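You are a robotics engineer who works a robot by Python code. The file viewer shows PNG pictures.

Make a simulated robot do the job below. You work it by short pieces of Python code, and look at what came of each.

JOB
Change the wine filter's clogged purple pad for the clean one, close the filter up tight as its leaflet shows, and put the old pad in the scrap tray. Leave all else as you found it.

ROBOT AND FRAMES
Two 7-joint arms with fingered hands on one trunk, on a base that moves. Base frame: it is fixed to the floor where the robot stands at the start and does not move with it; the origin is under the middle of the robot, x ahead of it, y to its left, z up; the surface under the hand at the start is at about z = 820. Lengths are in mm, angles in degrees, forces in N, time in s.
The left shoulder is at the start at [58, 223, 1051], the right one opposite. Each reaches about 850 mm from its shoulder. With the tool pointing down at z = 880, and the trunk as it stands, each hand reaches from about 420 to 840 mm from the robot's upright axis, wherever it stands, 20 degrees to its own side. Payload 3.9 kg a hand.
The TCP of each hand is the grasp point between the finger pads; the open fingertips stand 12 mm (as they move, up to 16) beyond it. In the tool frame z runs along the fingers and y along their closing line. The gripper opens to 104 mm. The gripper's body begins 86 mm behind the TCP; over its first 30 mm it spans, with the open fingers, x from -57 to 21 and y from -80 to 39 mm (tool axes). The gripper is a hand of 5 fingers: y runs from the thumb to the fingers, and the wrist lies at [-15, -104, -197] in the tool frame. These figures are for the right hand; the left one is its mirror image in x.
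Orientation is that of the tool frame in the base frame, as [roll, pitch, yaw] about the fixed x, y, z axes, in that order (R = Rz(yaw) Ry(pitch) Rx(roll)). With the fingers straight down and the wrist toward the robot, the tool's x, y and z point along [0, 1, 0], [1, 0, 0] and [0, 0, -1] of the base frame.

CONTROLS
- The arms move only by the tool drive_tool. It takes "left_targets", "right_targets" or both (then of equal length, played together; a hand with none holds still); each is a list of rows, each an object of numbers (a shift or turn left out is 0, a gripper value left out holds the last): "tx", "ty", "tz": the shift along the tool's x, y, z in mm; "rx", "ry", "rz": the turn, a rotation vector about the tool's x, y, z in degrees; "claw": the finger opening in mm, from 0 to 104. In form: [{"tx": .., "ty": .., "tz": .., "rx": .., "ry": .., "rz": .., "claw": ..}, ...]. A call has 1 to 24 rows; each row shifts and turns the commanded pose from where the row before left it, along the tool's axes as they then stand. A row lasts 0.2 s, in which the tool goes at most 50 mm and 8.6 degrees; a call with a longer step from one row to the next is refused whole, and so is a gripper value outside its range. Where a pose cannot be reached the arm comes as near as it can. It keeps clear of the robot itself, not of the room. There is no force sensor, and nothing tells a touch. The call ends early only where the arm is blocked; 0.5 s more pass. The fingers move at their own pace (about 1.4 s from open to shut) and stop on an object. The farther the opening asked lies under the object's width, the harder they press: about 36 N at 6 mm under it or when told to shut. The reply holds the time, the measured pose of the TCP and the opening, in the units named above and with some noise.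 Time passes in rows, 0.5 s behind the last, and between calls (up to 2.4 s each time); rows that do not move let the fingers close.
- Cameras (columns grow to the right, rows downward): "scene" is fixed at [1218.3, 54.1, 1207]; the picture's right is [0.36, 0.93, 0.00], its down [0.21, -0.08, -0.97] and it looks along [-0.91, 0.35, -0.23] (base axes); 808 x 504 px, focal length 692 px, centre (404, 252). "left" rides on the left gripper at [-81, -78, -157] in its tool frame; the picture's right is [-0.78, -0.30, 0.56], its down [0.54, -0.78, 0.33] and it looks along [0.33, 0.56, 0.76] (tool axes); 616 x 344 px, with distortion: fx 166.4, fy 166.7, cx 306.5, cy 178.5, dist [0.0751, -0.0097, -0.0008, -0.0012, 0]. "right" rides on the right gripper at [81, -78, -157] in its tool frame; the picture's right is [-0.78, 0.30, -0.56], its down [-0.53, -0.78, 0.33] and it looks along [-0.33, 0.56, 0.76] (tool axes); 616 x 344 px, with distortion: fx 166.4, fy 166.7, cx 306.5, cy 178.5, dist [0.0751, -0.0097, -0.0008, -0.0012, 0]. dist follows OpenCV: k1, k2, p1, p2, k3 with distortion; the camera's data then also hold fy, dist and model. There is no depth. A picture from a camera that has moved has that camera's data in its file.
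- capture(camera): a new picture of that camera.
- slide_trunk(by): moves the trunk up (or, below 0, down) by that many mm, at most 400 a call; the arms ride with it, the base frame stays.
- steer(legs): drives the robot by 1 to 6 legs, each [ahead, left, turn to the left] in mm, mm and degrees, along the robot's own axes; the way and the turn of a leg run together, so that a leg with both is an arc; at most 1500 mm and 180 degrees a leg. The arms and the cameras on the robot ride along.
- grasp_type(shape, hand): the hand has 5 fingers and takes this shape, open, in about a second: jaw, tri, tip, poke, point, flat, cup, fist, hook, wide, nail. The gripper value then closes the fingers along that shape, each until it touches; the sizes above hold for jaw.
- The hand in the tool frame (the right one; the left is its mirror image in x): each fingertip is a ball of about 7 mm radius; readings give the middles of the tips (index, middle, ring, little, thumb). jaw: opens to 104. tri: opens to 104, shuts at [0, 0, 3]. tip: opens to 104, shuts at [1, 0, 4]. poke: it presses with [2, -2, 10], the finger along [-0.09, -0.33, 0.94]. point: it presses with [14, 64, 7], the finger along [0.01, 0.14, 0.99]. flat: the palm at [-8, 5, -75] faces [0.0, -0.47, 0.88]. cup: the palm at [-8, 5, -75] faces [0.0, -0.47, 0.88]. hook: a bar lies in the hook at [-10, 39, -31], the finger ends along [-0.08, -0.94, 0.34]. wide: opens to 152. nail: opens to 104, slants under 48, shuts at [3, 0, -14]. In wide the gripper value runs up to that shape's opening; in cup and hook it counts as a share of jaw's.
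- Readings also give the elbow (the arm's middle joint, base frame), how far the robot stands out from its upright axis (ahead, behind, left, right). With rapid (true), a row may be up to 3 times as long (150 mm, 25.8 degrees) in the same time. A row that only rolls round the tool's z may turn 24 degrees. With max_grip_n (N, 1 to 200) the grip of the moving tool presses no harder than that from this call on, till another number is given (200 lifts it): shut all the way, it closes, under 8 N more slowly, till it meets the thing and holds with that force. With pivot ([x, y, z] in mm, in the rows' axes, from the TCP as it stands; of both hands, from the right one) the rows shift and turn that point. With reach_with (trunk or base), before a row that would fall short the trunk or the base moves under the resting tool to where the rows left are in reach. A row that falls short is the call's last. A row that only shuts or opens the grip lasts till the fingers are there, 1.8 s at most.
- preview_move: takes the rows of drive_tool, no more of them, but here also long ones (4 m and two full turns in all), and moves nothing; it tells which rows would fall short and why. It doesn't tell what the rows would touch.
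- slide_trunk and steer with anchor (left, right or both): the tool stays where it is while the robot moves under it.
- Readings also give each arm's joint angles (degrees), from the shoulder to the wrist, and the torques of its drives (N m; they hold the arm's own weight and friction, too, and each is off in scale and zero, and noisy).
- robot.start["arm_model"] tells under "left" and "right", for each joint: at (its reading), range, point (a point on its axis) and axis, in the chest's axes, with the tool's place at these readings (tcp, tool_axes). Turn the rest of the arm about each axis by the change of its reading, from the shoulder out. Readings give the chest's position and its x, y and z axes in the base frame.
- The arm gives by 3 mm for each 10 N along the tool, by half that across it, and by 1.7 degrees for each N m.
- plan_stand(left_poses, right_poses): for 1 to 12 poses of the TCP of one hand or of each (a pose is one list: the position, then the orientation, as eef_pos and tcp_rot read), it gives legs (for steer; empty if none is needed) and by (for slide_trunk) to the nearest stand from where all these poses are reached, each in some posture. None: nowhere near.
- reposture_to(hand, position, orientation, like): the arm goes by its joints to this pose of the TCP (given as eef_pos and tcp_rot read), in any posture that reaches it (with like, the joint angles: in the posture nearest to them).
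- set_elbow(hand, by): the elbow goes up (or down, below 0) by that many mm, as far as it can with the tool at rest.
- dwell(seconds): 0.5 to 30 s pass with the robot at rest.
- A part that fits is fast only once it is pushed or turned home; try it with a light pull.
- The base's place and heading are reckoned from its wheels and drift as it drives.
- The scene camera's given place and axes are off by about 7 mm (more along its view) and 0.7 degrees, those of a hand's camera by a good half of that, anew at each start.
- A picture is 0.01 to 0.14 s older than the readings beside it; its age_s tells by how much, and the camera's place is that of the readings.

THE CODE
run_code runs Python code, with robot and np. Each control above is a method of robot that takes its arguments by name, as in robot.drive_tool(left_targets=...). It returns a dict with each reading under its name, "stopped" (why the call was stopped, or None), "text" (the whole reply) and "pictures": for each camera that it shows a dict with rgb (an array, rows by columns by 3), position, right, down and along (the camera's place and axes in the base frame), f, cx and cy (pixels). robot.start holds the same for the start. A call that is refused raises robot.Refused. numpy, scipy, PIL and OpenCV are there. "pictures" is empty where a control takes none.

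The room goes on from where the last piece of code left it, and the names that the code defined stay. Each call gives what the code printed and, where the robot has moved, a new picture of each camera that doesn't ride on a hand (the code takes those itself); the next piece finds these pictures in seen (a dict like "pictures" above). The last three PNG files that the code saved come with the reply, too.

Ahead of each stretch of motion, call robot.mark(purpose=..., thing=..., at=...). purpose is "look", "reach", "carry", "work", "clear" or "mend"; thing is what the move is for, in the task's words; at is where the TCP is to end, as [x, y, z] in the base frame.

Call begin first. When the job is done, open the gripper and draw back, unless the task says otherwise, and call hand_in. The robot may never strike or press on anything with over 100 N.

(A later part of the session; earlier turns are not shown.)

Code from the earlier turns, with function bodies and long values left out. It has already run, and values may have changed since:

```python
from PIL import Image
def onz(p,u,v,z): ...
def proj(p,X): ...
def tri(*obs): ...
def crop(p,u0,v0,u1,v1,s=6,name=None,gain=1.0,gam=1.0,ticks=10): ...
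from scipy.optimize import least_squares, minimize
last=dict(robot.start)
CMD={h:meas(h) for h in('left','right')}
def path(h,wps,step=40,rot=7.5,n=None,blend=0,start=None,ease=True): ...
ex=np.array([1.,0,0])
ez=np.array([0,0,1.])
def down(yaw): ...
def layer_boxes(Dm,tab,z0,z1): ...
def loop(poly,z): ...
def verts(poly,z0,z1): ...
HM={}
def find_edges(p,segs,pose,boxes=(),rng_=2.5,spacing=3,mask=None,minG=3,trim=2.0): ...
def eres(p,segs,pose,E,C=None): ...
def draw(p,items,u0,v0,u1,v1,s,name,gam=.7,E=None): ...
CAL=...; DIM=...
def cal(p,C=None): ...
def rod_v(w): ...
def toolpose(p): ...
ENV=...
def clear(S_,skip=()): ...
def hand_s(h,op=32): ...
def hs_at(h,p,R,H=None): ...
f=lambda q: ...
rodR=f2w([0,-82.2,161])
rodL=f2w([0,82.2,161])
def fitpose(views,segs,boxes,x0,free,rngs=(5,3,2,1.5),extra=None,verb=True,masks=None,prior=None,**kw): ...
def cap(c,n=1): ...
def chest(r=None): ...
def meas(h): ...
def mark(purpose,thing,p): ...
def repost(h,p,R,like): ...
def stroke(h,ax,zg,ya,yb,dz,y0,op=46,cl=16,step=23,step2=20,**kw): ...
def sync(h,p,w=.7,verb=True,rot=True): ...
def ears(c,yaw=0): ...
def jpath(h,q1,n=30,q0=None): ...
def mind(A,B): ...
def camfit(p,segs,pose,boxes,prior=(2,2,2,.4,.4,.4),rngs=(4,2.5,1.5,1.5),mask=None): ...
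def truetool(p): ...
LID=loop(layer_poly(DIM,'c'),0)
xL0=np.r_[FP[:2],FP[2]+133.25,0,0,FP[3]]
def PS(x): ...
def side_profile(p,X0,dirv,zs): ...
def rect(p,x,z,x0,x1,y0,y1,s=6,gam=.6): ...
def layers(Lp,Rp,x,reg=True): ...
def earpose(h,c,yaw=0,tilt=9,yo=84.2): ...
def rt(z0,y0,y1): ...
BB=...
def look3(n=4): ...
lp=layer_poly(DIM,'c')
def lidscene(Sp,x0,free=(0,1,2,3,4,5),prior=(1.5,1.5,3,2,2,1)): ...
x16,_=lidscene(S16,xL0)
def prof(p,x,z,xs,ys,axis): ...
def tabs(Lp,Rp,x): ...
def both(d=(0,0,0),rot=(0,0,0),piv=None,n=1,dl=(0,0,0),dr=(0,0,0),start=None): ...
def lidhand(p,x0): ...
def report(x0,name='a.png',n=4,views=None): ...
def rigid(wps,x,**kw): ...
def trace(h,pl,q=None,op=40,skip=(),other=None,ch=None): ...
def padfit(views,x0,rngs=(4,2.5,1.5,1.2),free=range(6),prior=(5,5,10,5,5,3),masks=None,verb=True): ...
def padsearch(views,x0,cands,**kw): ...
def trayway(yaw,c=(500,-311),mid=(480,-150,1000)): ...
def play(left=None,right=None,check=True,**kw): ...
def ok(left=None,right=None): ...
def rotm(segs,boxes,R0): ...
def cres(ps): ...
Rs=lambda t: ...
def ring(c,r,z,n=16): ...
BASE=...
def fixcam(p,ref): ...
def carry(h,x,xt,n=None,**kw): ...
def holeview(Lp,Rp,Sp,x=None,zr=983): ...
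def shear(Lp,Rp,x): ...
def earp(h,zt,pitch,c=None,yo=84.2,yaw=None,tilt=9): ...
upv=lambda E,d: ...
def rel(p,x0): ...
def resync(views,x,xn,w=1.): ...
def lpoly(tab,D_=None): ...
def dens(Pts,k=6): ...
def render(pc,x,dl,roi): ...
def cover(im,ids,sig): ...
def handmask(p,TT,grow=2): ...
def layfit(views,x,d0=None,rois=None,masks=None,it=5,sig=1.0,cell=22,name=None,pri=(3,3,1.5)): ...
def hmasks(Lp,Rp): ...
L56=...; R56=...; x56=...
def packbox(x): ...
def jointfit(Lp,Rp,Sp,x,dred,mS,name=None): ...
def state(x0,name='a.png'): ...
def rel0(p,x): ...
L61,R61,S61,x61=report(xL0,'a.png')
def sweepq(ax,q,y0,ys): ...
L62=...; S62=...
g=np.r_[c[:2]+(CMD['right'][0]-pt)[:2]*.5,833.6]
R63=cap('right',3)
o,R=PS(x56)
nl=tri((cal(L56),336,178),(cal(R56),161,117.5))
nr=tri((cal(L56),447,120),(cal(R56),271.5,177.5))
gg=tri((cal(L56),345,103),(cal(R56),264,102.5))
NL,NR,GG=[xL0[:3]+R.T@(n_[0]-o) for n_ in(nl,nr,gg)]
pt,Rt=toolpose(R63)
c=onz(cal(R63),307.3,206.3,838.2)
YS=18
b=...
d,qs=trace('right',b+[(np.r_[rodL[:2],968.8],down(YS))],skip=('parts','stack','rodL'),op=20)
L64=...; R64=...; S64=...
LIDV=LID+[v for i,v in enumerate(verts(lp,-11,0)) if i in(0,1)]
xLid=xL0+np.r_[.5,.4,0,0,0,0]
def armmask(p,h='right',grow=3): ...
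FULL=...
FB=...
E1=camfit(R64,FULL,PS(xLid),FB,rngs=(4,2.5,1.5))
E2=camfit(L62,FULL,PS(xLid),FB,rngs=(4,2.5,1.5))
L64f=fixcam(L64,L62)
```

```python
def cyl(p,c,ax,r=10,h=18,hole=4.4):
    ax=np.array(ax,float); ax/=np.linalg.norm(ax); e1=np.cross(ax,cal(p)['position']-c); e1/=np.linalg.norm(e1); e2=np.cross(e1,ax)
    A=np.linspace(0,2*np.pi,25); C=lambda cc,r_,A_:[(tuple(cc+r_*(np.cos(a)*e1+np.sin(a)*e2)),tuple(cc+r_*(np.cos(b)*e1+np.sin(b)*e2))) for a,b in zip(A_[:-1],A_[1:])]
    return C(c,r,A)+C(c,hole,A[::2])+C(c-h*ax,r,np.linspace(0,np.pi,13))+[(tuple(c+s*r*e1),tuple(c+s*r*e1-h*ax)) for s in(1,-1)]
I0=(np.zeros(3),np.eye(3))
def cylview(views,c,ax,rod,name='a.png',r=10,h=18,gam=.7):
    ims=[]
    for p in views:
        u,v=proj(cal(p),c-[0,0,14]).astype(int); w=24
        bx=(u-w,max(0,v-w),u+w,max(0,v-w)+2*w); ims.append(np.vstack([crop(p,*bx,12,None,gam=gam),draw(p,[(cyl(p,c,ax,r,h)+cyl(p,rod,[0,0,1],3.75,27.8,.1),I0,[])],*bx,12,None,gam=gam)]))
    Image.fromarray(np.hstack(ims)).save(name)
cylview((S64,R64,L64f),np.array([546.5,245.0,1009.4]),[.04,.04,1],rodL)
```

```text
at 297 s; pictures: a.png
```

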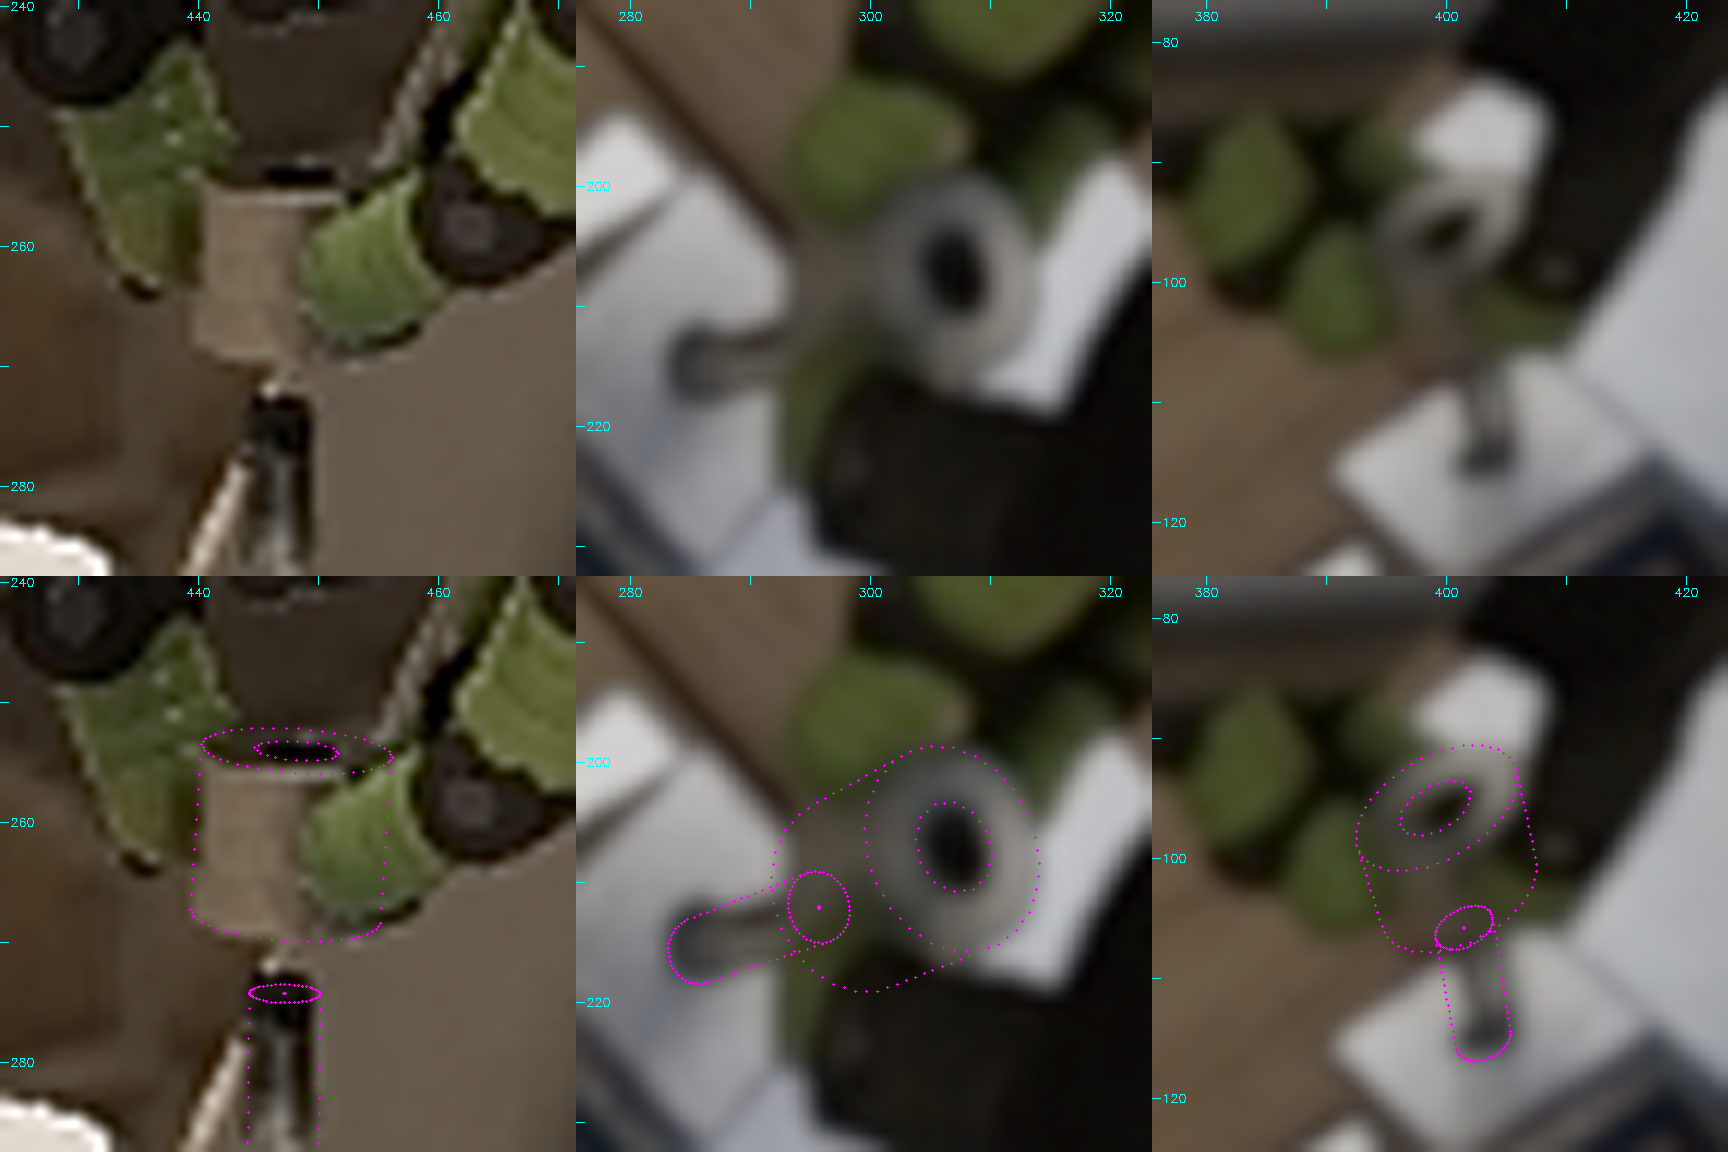

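```python
def upright(h,bot,ax,tgt,dz=0):
    ax=np.array(ax,float); ax/=np.linalg.norm(ax); w=np.cross(ax,ez); Rr=rod_v(w/max(np.linalg.norm(w),1e-9)*np.arcsin(np.linalg.norm(w))); p,R=CMD[h]
    return np.array(tgt,float)+Rr@(p-np.array(bot)),Rr@R
p1,R1=upright('right',[546.15,244.2,991.4],[.025,.045,1],[545.85,243.85,987])
play(right=path('right',[(p1,R1)],n=2)+[(p1-[0,0,z],R1) for z in(2,4,6.5,9.5)])
L65,R65,S65=look3(4); E1=camfit(R65,FULL,PS(xLid),FB,rngs=(4,2.5,1.5)); L65f=fixcam(L65,L62)
cylview((S65,R65,L65f),np.array([546.05,244.07,995.5]),[0,0,1],rodL); print(last['right_fingertips'])
```

```text
right at [544.39 244.42 994.7 ] err [-0.6   0.54  4.6 ] rot err [-0.06 -0.17  0.06] grip 12.5 q [ 91.  11. -82. 102.  50. -95.  87.] tq [9.75, -0.94, 5.7, 0.21, 0.12, -0.09, -0.01]
right camfit [ 0.22  2.9  -2.24 -0.75 -0.01 -0.08] 175 med 0.31
[[8.8, 8.3, 2.8], [-9.6, 13.6, 3.2], [-25.3, -4.1, -64.9], [-36.9, -5.9, -71.0], [2.4, -12.1, 2.1]]
at 299 s; pictures: scene, a.png
```

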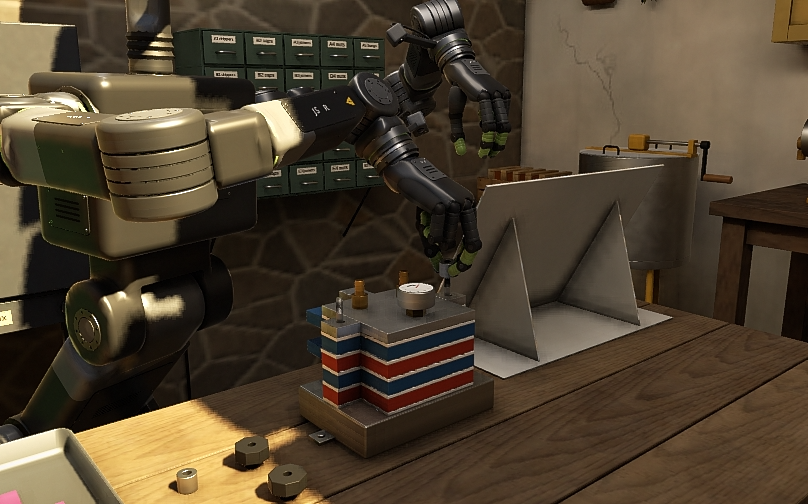

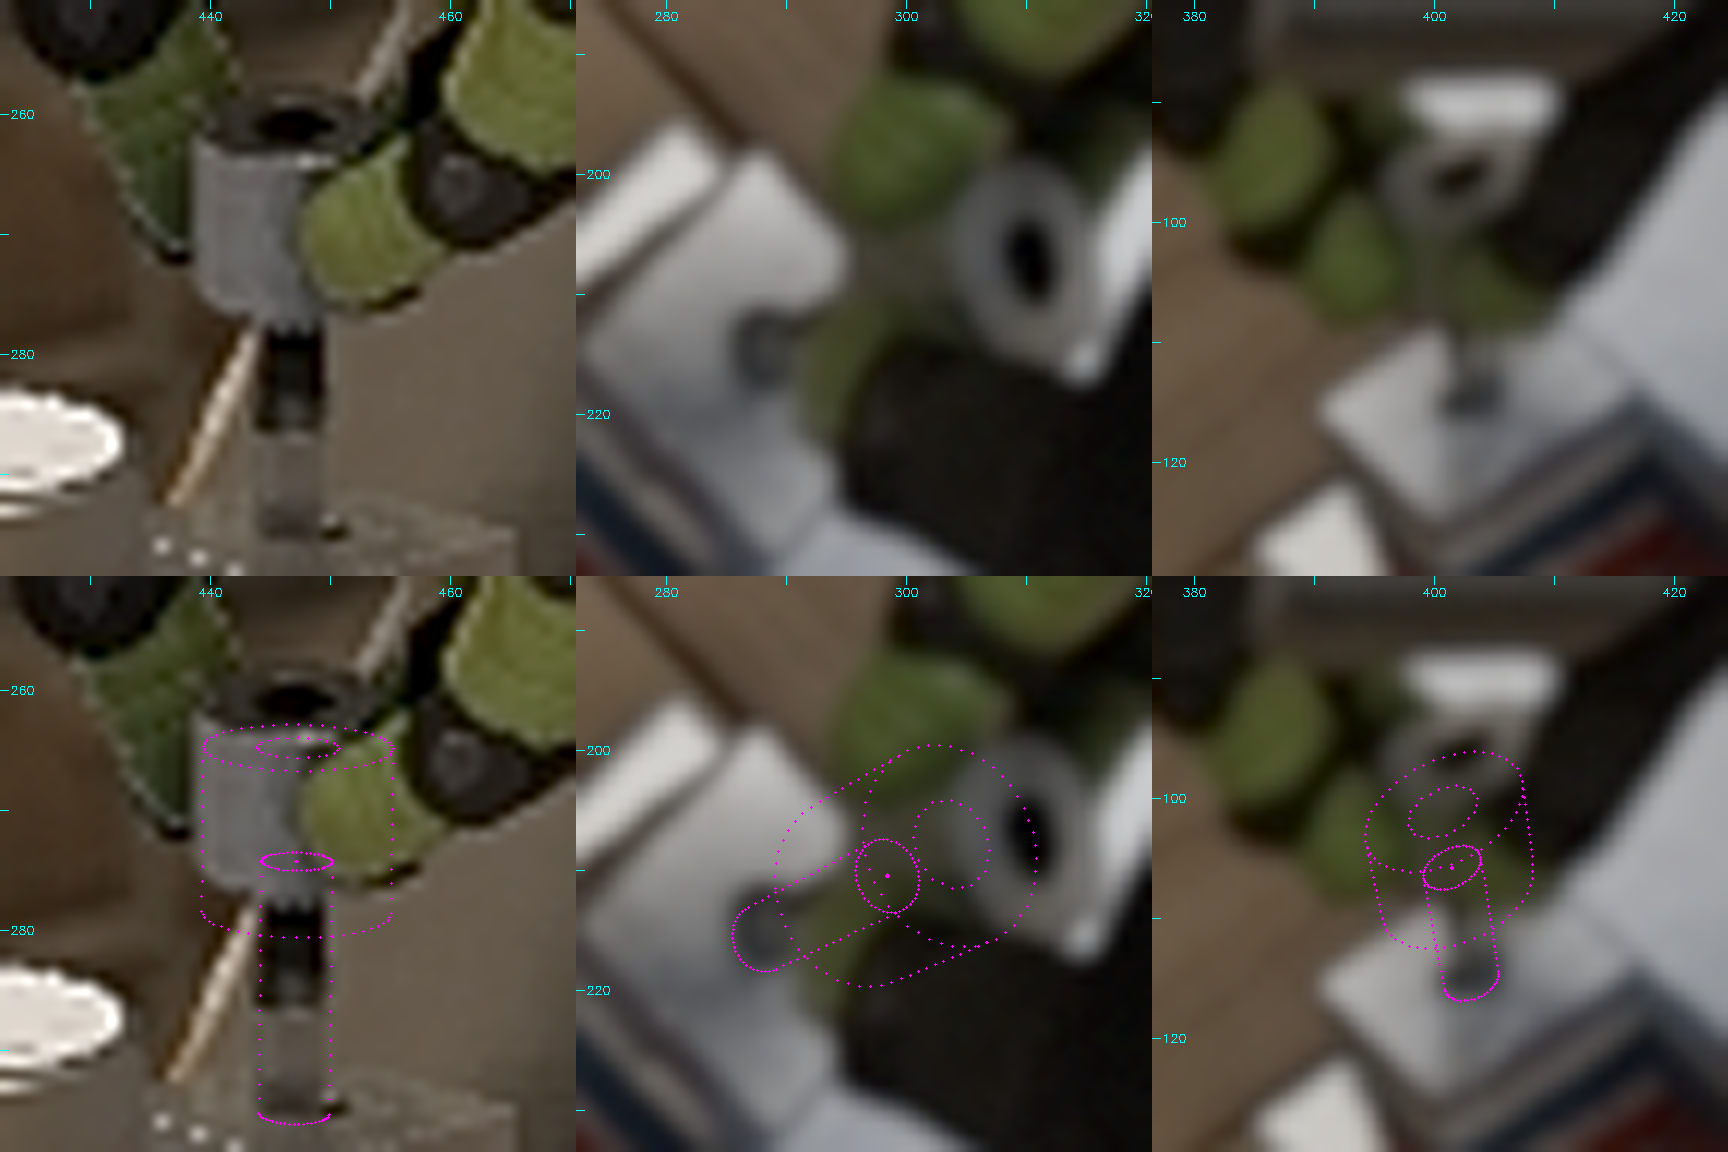

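```python
E1=camfit(R65,FULL,PS(xLid),FB,rngs=(4,2.5,1.5),prior=(1,1,1,.2,.2,.2))
c65,e=tri((cal(S65),447.2,260.8),(cal(R65),310.2,206.6),(cal(L65f),401.8,96.2)); print(c65,e)
def cylfit(views,c,ax,r=10,h=18,masks=None,pri=(1,1,1,.1,.1)):
    x0=np.r_[c,ax[0]/ax[2],ax[1]/ax[2]]; x=x0.copy()
    for rg_ in(1.5,1.0,.8):
        Es=[find_edges(p,np.array(cyl2(p,x,r,h)),I0,rng_=rg_,spacing=1.2,minG=.8,trim=0,mask=np.zeros(p['rgb'].shape[:2],np.uint8) if masks is None else masks[i]) for i,p in enumerate(views)]
        s=least_squares(lambda y:np.concatenate([eres(p,cyl2(p,y,r,h),I0,E) for p,E in zip(views,Es)]+[(y-x0)/np.array(pri)*.4]),x,loss='cauchy',f_scale=.3); x=s.x
    ax=np.r_[x[3:],1]/np.linalg.norm(np.r_[x[3:],1]); print('top',x[:3],'axis',ax.round(3),'bottom',x[:3]-h*ax); return x[:3],ax
cyl2=lambda p,x,r,h:cyl(p,x[:3],[x[3],x[4],1],r,h,3.9)[::1]
ax65=np.array([.737,-.675,0])*.15+np.array([.675,.737,0])*-.04+ez
cylview((S65,R65,L65f),c65,ax65,rodL); print(c65-18*ax65/np.linalg.norm(ax65))
```

```text
right camfit [ 0.16  2.8  -2.13 -0.72  0.   -0.04] 176 med 0.29
[ 549.11  240.43 1001.81] [array([-0.3,  0.1]), array([0.1, 0.3]), array([-0.5,  0.1])]
[547.63 242.75 984.03]
at 299 s; pictures: a.png
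```

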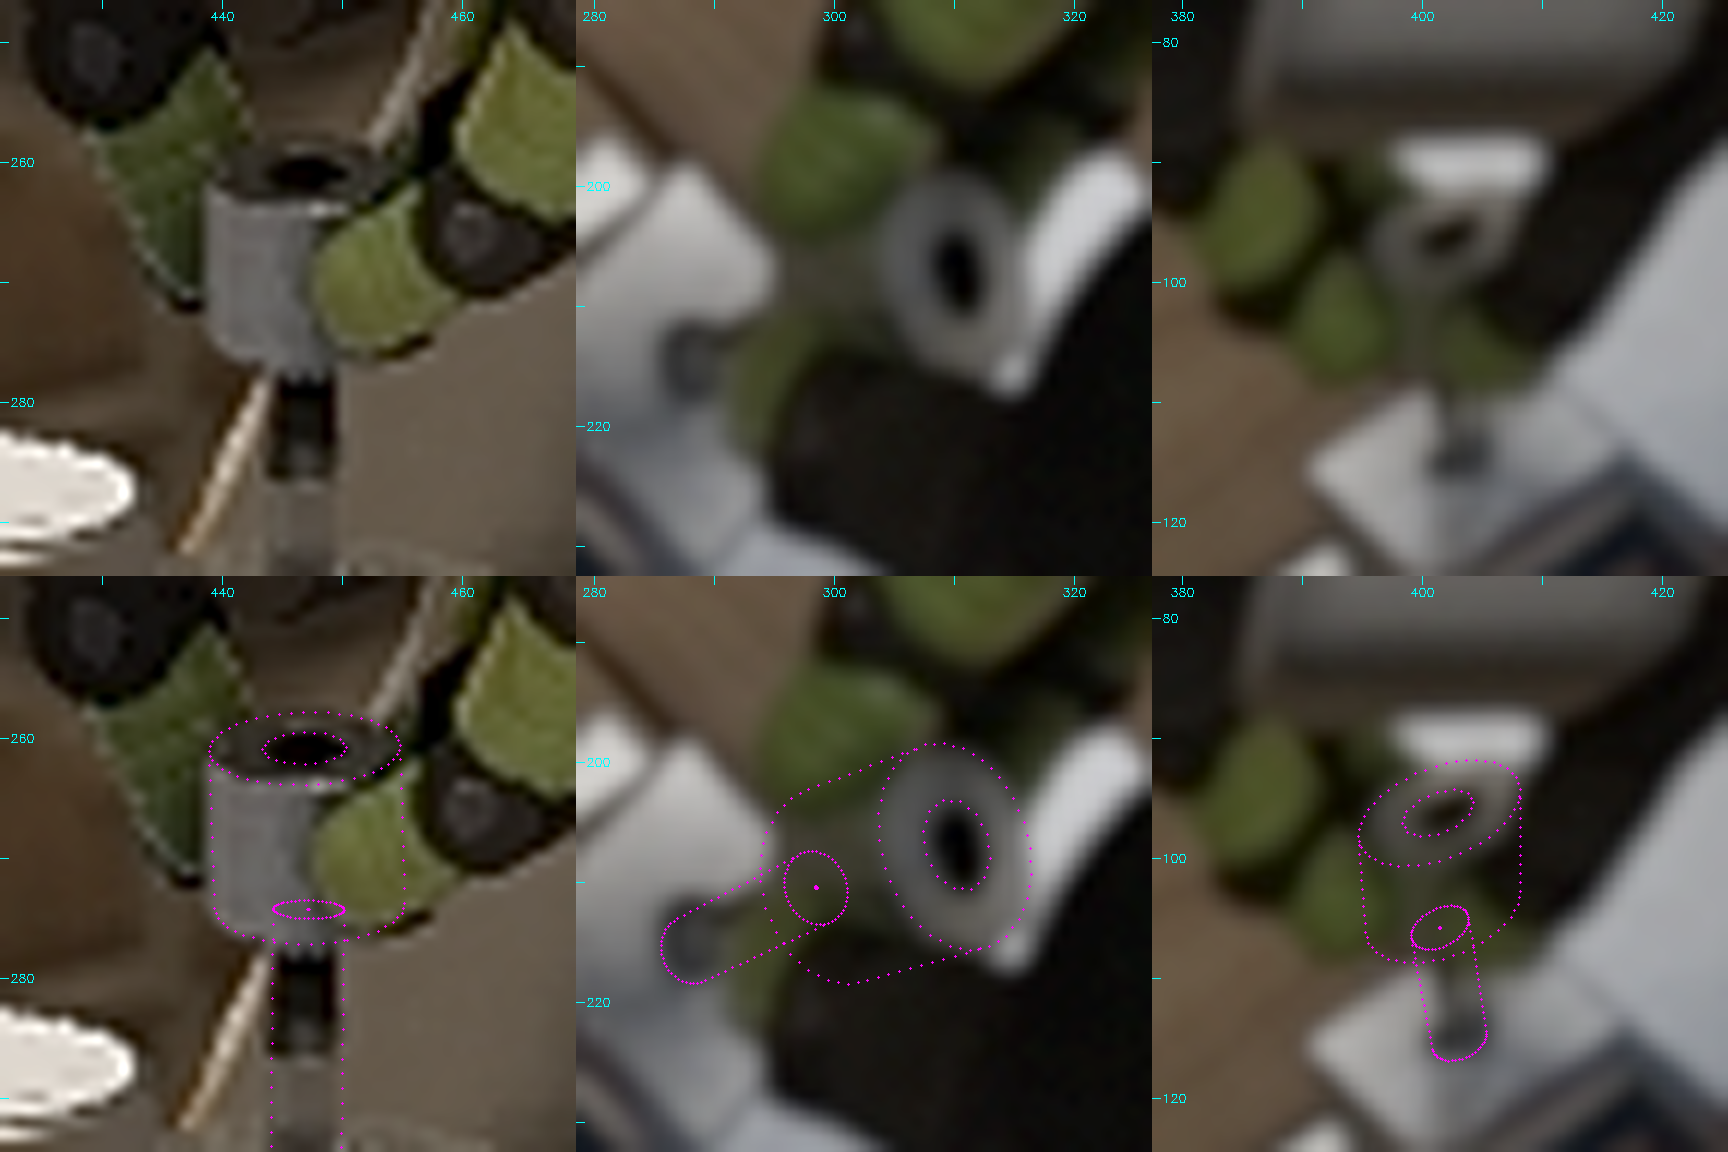

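```python
mark('mend','sleeve',np.r_[rodL[:2],968.8])
p1,R1=CMD['right']
play(right=[(p1+[-.4,.4,4],R1),(p1+[-1.2,1.1,7.5],R1)])
L66,R66,S66=look3(6); E1=camfit(R66,FULL,PS(xLid),FB,rngs=(4,2.5,1.5)); L66f=fixcam(L66,L62)
cylview((S66,R66,L66f),c65+[-1.5,1.4,2.5],ax65,rodL); print(last['right_fingertips'])
```

```text
right at [543.79 243.56 997.8 ] err [ 0.01 -1.42  0.2 ] rot err [-0.21 -0.01  0.16] grip 9.6 q [ 91.  10. -81. 102.  50. -96.  86.] tq [12.62, -0.03, 9.34, 0.1, -0.9, 0.09, 0.03]
right camfit [ 0.57  1.44 -0.48 -0.63  0.12  0.03] 181 med 0.23
[[8.2, 7.8, 4.2], [-9.6, 13.7, 4.1], [-25.3, -4.1, -64.9], [-36.9, -5.9, -71.0], [0.4, -13.1, 3.2]]
at 300 s; pictures: scene, a.png
```

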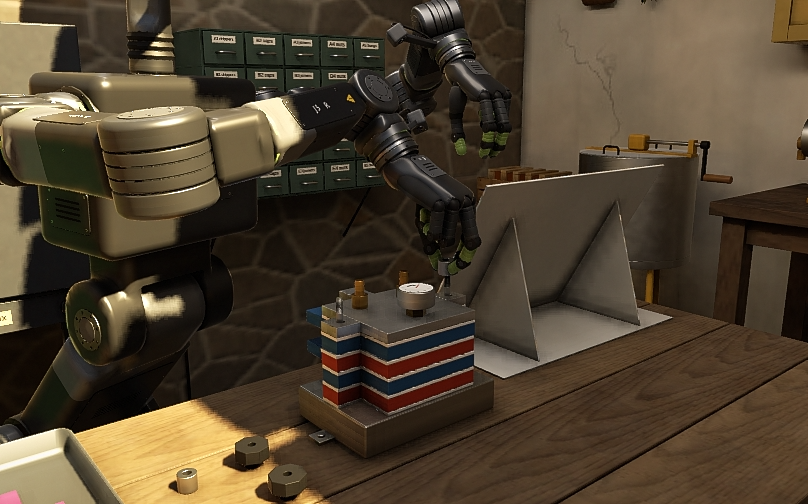

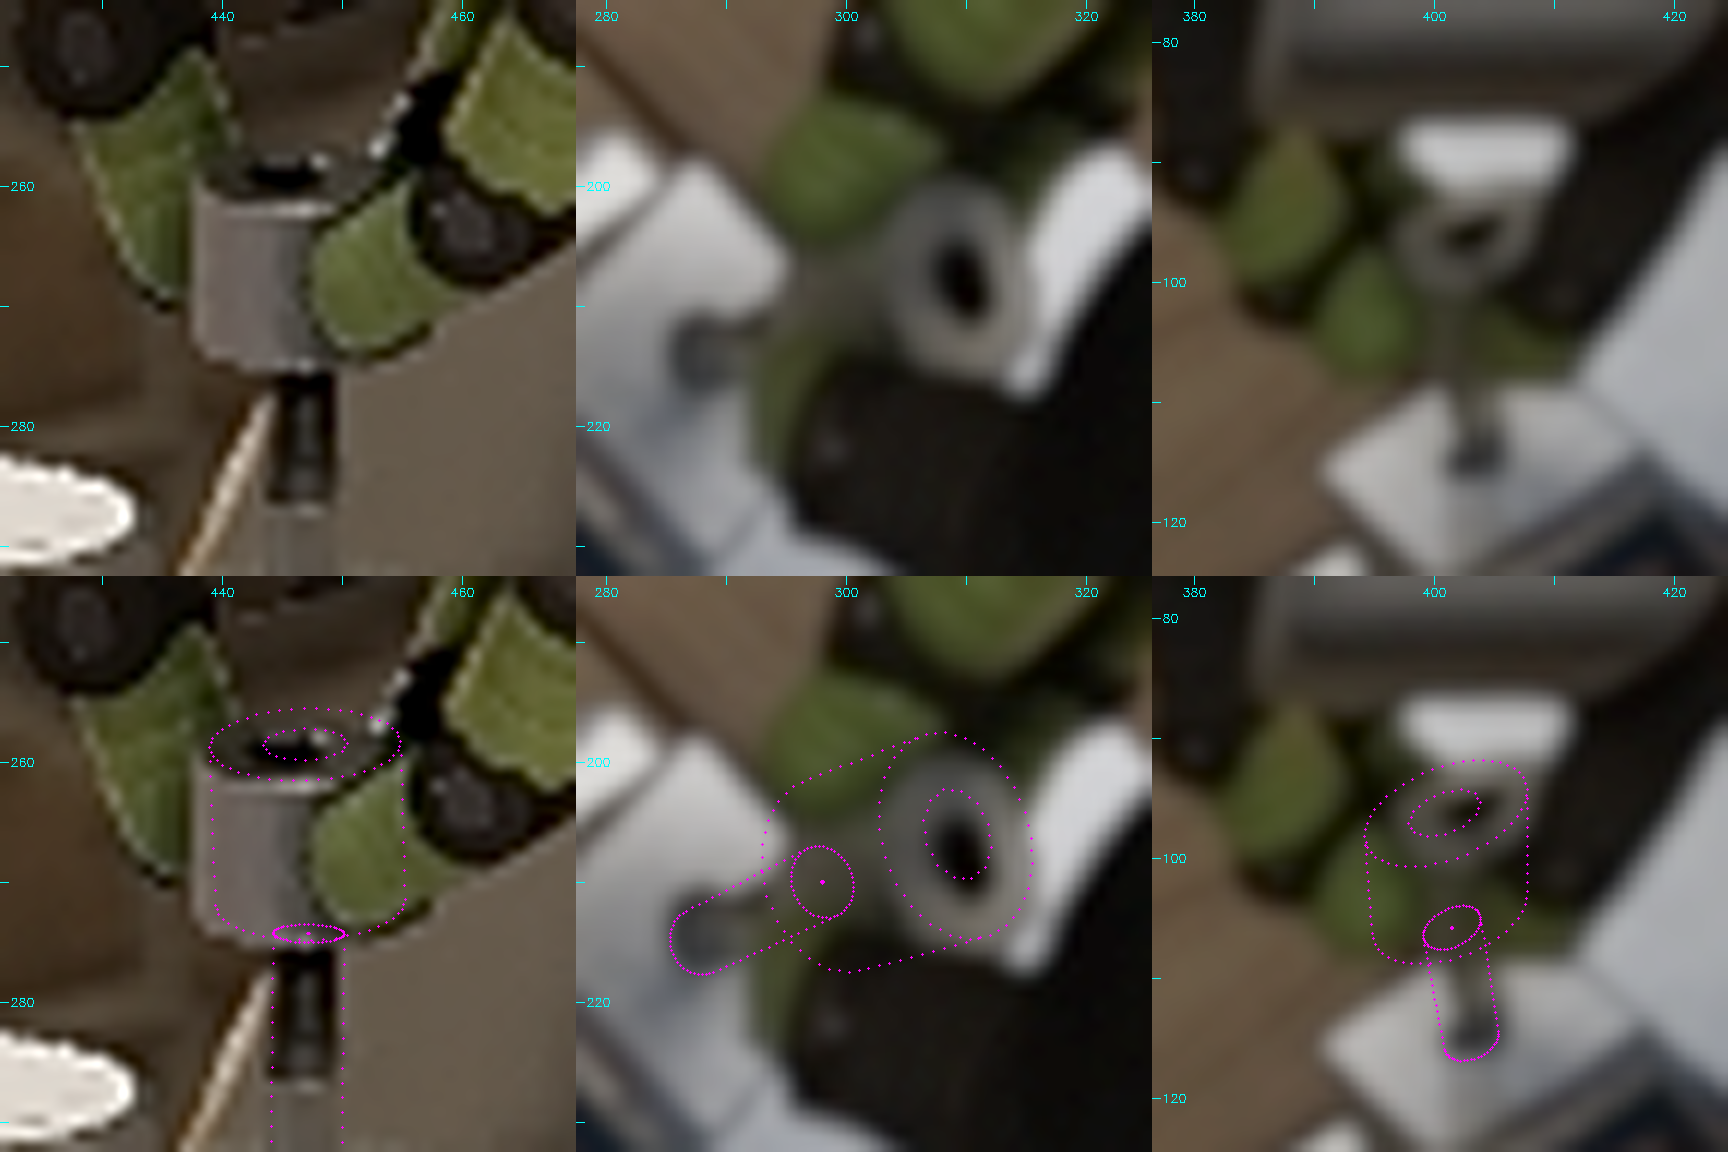

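```python
def regleft(Lp):
    m=handmask(Lp,{'right':meas('right')},3)|HM['left'].astype(np.uint8); CAL[id(Lp)]=np.zeros(6)
    q=fixcam(Lp,L62); base=CAL[id(L62)].copy()
    for rg_ in(2,1.3):
        E=find_edges(q,FULL,PS(xLid),FB,rng_=rg_,mask=m,spacing=2)
        def f_(y):
            C=dict(CAL);C[id(q)]=base+y; return np.r_[eres(q,FULL,PS(xLid),E,C),.4*y/np.array([.7,.7,.7,.2,.2,.2])]
        s=least_squares(f_,CAL[id(q)]-base,loss='cauchy',f_scale=.4); CAL[id(q)]=base+s.x
    print('left reg',s.x,len(E[0])); return q
def rim(p,c,ax,r,n=180):
    ax=ax/np.linalg.norm(ax); e1=np.cross(ax,ex); e1/=np.linalg.norm(e1); e2=np.cross(ax,e1); A=np.linspace(0,2*np.pi,n)[:,None]
    return proj(cal(p),c+r*(np.cos(A)*e1+np.sin(A)*e2))
def sleevefit(Sp,Rp,Lp,cs,cr,cl,rb,s_bot,s_front,s_left_top,s_left_bot,c0):
    def f_(x):
        c=x[:3]; ax=np.r_[x[3:],1]; ax/=np.linalg.norm(ax); b=c-18*ax; tS,bS=rim(Sp,c,ax,10),rim(Sp,b,ax,10)
        o=[(proj(cal(Sp),c)-cs)/.3,(proj(cal(Rp),c)-cr)/.4,[(rim(Rp,b,ax,10)[:,0].min()-rb)/.5,(bS[:,1].max()-s_bot)/.3,(tS[:,1].max()-s_front)/.3,(tS[:,0].min()-s_left_top)/.3,(bS[:,0].min()-s_left_bot)/.3]]
        if cl is not None: o.append((proj(cal(Lp),c)-cl)/.4)
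        return np.concatenate(o)
    s=least_squares(f_,np.r_[c0,0,0]); ax=np.r_[s.x[3:],1]; ax/=np.linalg.norm(ax); print('top',s.x[:3],'ax',ax.round(3),'bottom',s.x[:3]-18*ax,'res',s.fun.round(1)); return s.x[:3],ax
L66f=regleft(L66)
c66,ax66=sleevefit(S66,R66,L66f,(445.3,259.3),(309.6,207.6),(402.9,95.8),294.8,275.7,262.0,437.5,437.6,c65)
L64f=regleft(L64)
c64,ax64=sleevefit(S64,R64,L64f,(448.3,254.0),(306.9,207.2),(399.8,95.7),292.9,269.9,255.9,440.5,439.6,c65)
cylview((S66,R66,L66f),c66,ax66,rodL)
```

```text
left reg [-0.16  0.98 -0.24 -0.09  0.22  0.02] 275
top [ 547.18  239.8  1003.26] ax [ 0.03 -0.04  1.  ] bottom [546.67 240.5  985.28] res [ 0.7  0.8  0.5  0.4 -1.1 -0.3 -0.6  0.1 -0.   0.6 -0.4]
left reg [-0.16  0.81 -0.11 -0.06  0.19  0.03] 271
top [ 546.72  244.98 1009.19] ax [-0.01  0.08  1.  ] bottom [546.93 243.5  991.25] res [ 0.2  0.9  0.3 -0.5 -0.9 -0.1 -0.6 -0.3 -0.2  0.1 -0.5]
at 300 s; pictures: a.png
```

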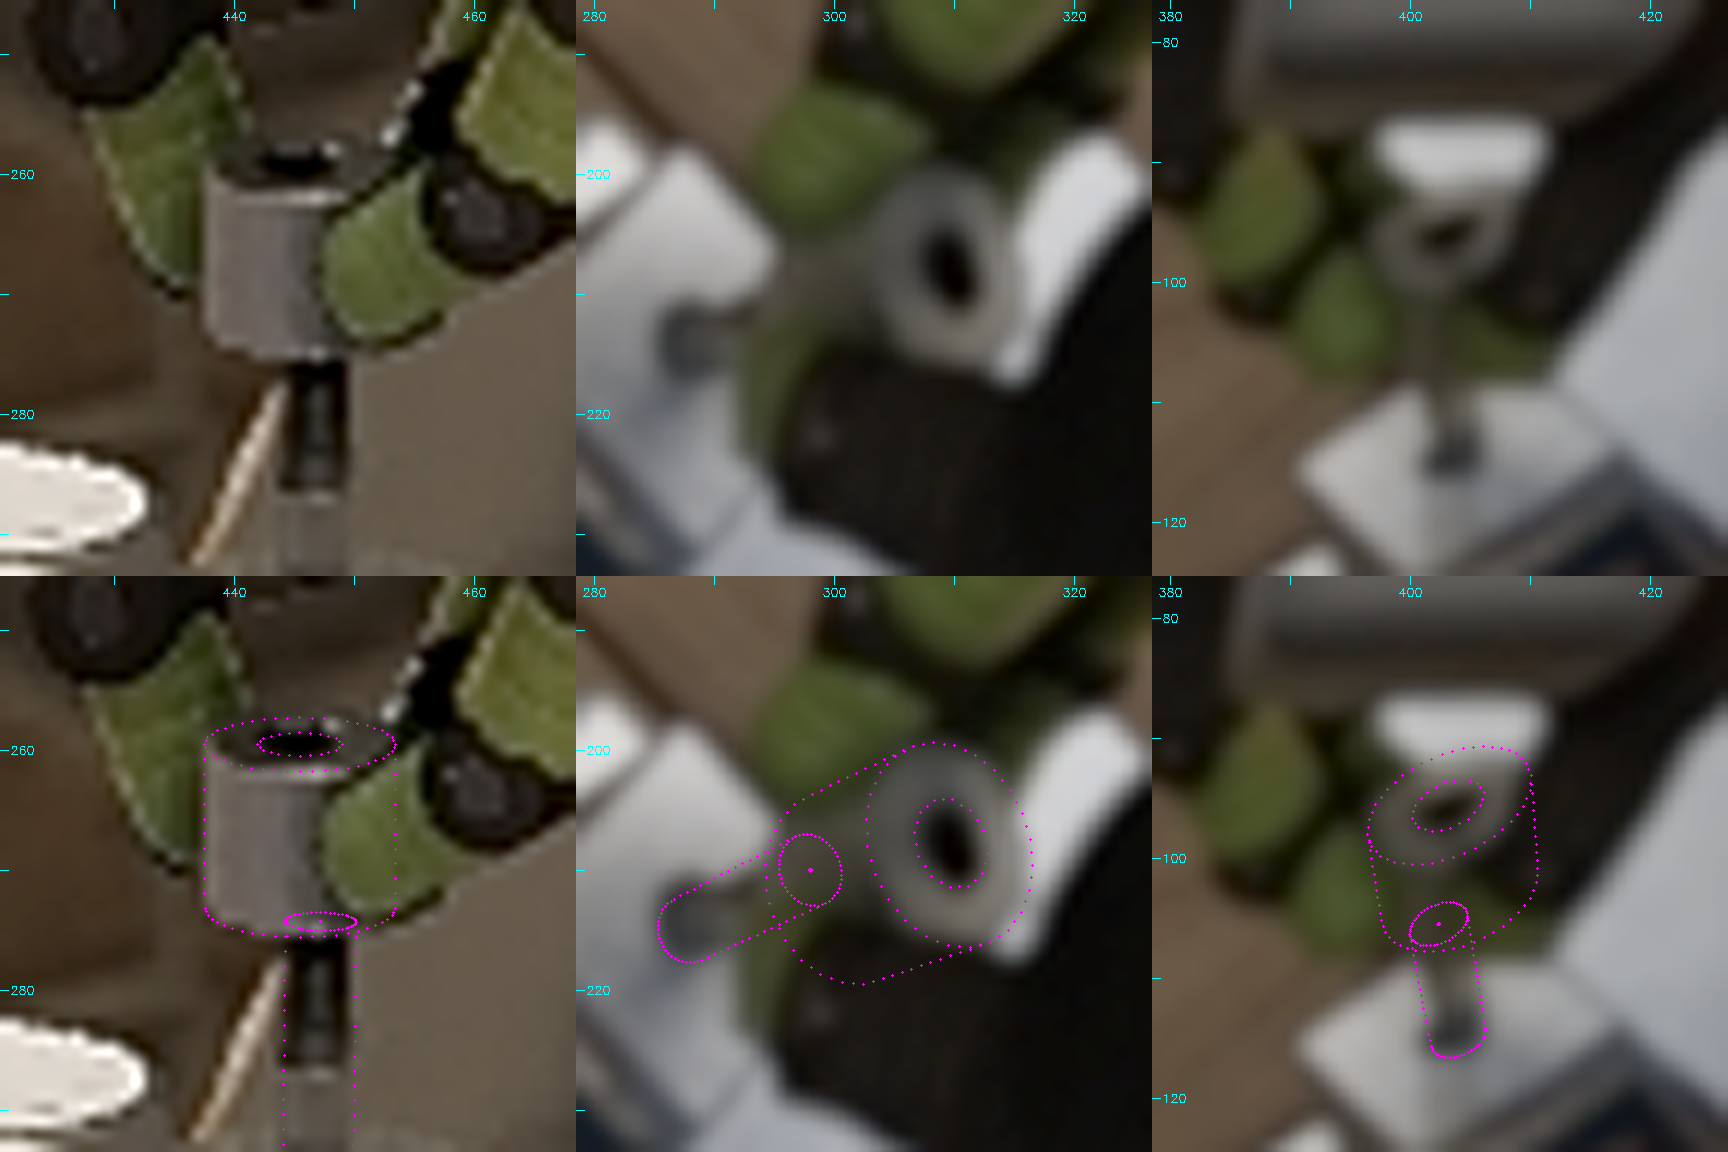

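```python
RL_=np.array([545.8,243.85])
p1,R1=upright('right',c66-18*ax66,ax66,np.r_[RL_,985.8])
play(right=path('right',[(p1,R1)],n=2))
L67,R67,S67=look3(6); E1=camfit(R67,FULL,PS(xLid),FB,rngs=(4,2.5,1.5)); L67f=regleft(L67)
cylview((S67,R67,L67f),np.r_[RL_,1003.8],ez,np.r_[RL_,983.6]); print(last['right_fingertips'])
```

```text
right at [542.93 248.91 998.7 ] err [0.36 0.1  0.86] rot err [-0.09  0.08  0.05] grip 11.6 q [ 92.   8. -82. 100.  50. -97.  86.] tq [12.34, -0.03, 9.7, 0.09, -0.81, 0.01, 0.06]
right camfit [ 1.32  1.41 -1.87 -0.45  0.17 -0.07] 162 med 0.24
left reg [-0.18  1.47 -0.18 -0.16  0.24 -0.  ] 265
[[8.2, 7.6, 3.2], [-8.9, 13.9, 3.8], [-25.3, -4.1, -64.9], [-36.9, -5.9, -71.0], [0.1, -13.3, 2.0]]
at 301 s; pictures: scene, a.png
```

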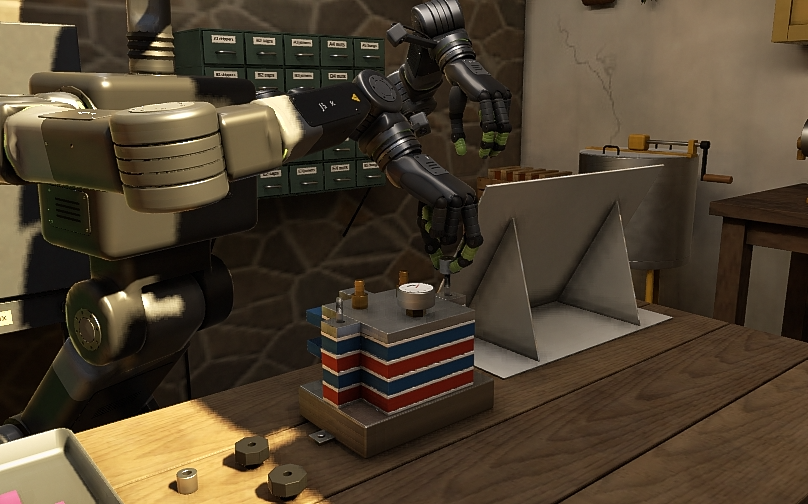

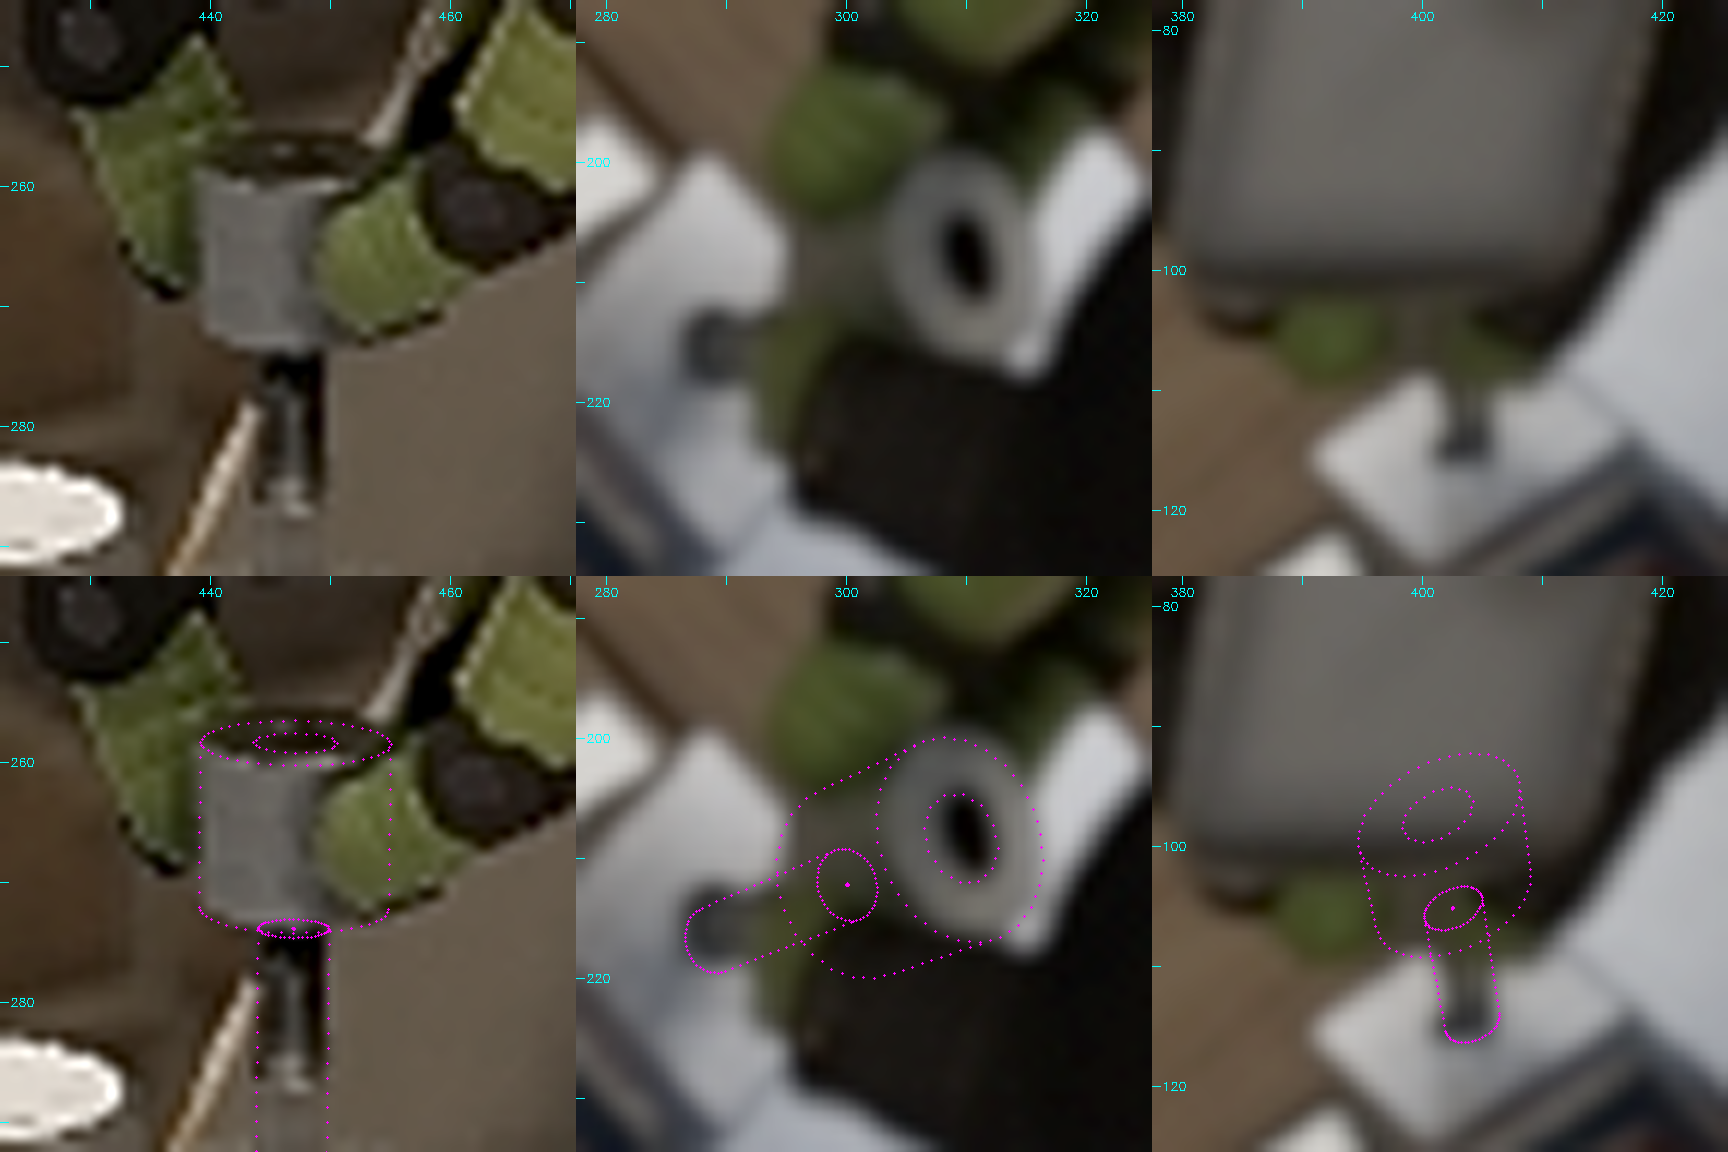

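```python
p1,R1=CMD['right']
play(right=[(p1+[-.1,-.1,-z],R1) for z in(1.5,3,4.5,6.5)])
L68,R68,S68=look3(5); E1=camfit(R68,FULL,PS(xLid),FB,rngs=(4,2.5,1.5))
cylview((S68,R68),np.r_[RL_,998],ez,np.r_[RL_,983.6]); print(last['right_fingertips'])
```

```text
right at [543.28 247.11 991.1 ] err [ 0.81 -1.6  -0.24] rot err [0.1  0.14 0.05] grip 9.7 q [ 91.   9. -83. 100.  49. -97.  86.] tq [12.48, -1.02, 9.2, 0.1, -0.82, 0.15, 0.04]
right camfit [ 1.4   0.72 -0.79 -0.37  0.21 -0.12] 165 med 0.21
[[9.1, 8.1, 3.7], [-8.4, 13.3, 3.8], [-25.3, -4.1, -64.9], [-36.9, -5.9, -71.0], [0.1, -12.0, 3.2]]
at 302 s; pictures: scene, a.png
```

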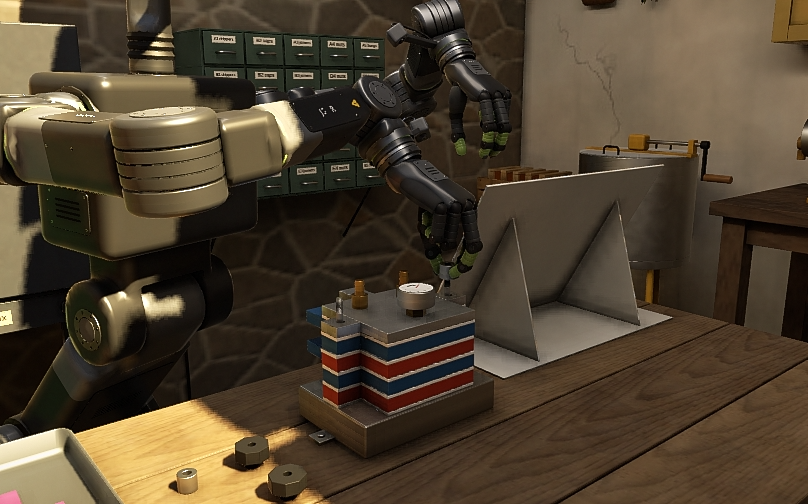

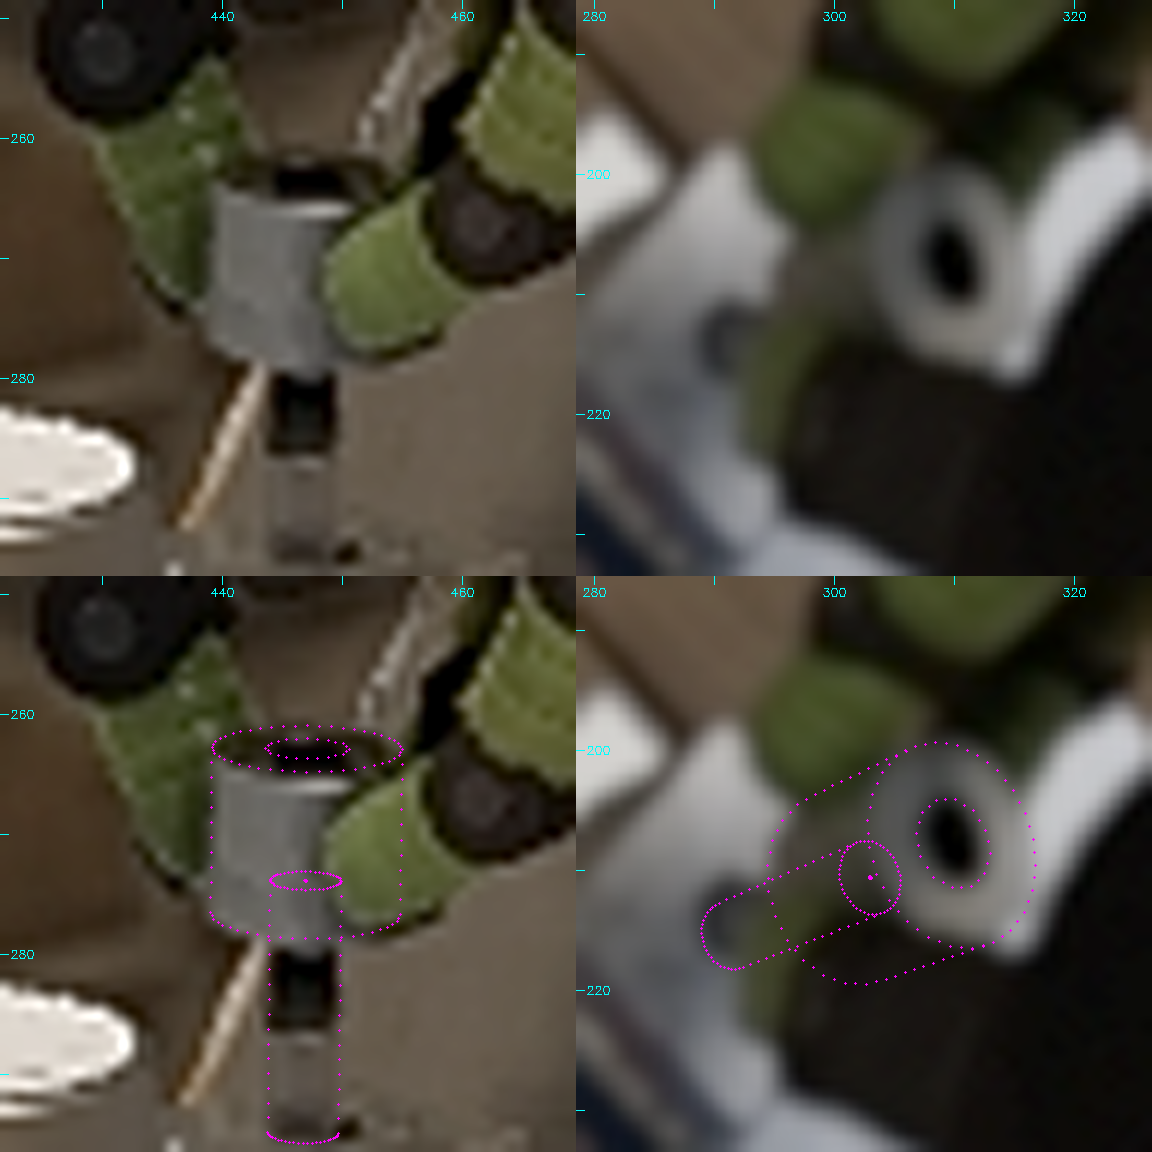

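```python
mark('carry','sleeve',np.r_[rodL[:2],968.8])
p1,R1=CMD['right']
play(right=[(p1+[0,.3,-z],R1) for z in(2.5,6,10,14,18,21,22.5)])
S69=cap('scene',4); R69=cap('right',3)
cylview((S69,R69),np.r_[RL_,973.5],ez,np.r_[RL_,983.6]); print(last['right_fingertips'])
```

```text
right at [543.18 248.09 967.9 ] err [ 0.71 -0.92 -0.94] rot err [0.07 0.24 0.05] grip 11.5 q [ 91.   9. -86. 101.  48. -95.  88.] tq [11.8, -1.48, 9.01, 0.24, -0.77, 0.25, 0.04]
[[8.3, 8.3, 3.2], [-8.4, 13.3, 3.8], [-25.3, -4.1, -64.9], [-36.9, -5.9, -71.0], [0.6, -12.6, 1.8]]
at 304 s; pictures: scene, a.png
```

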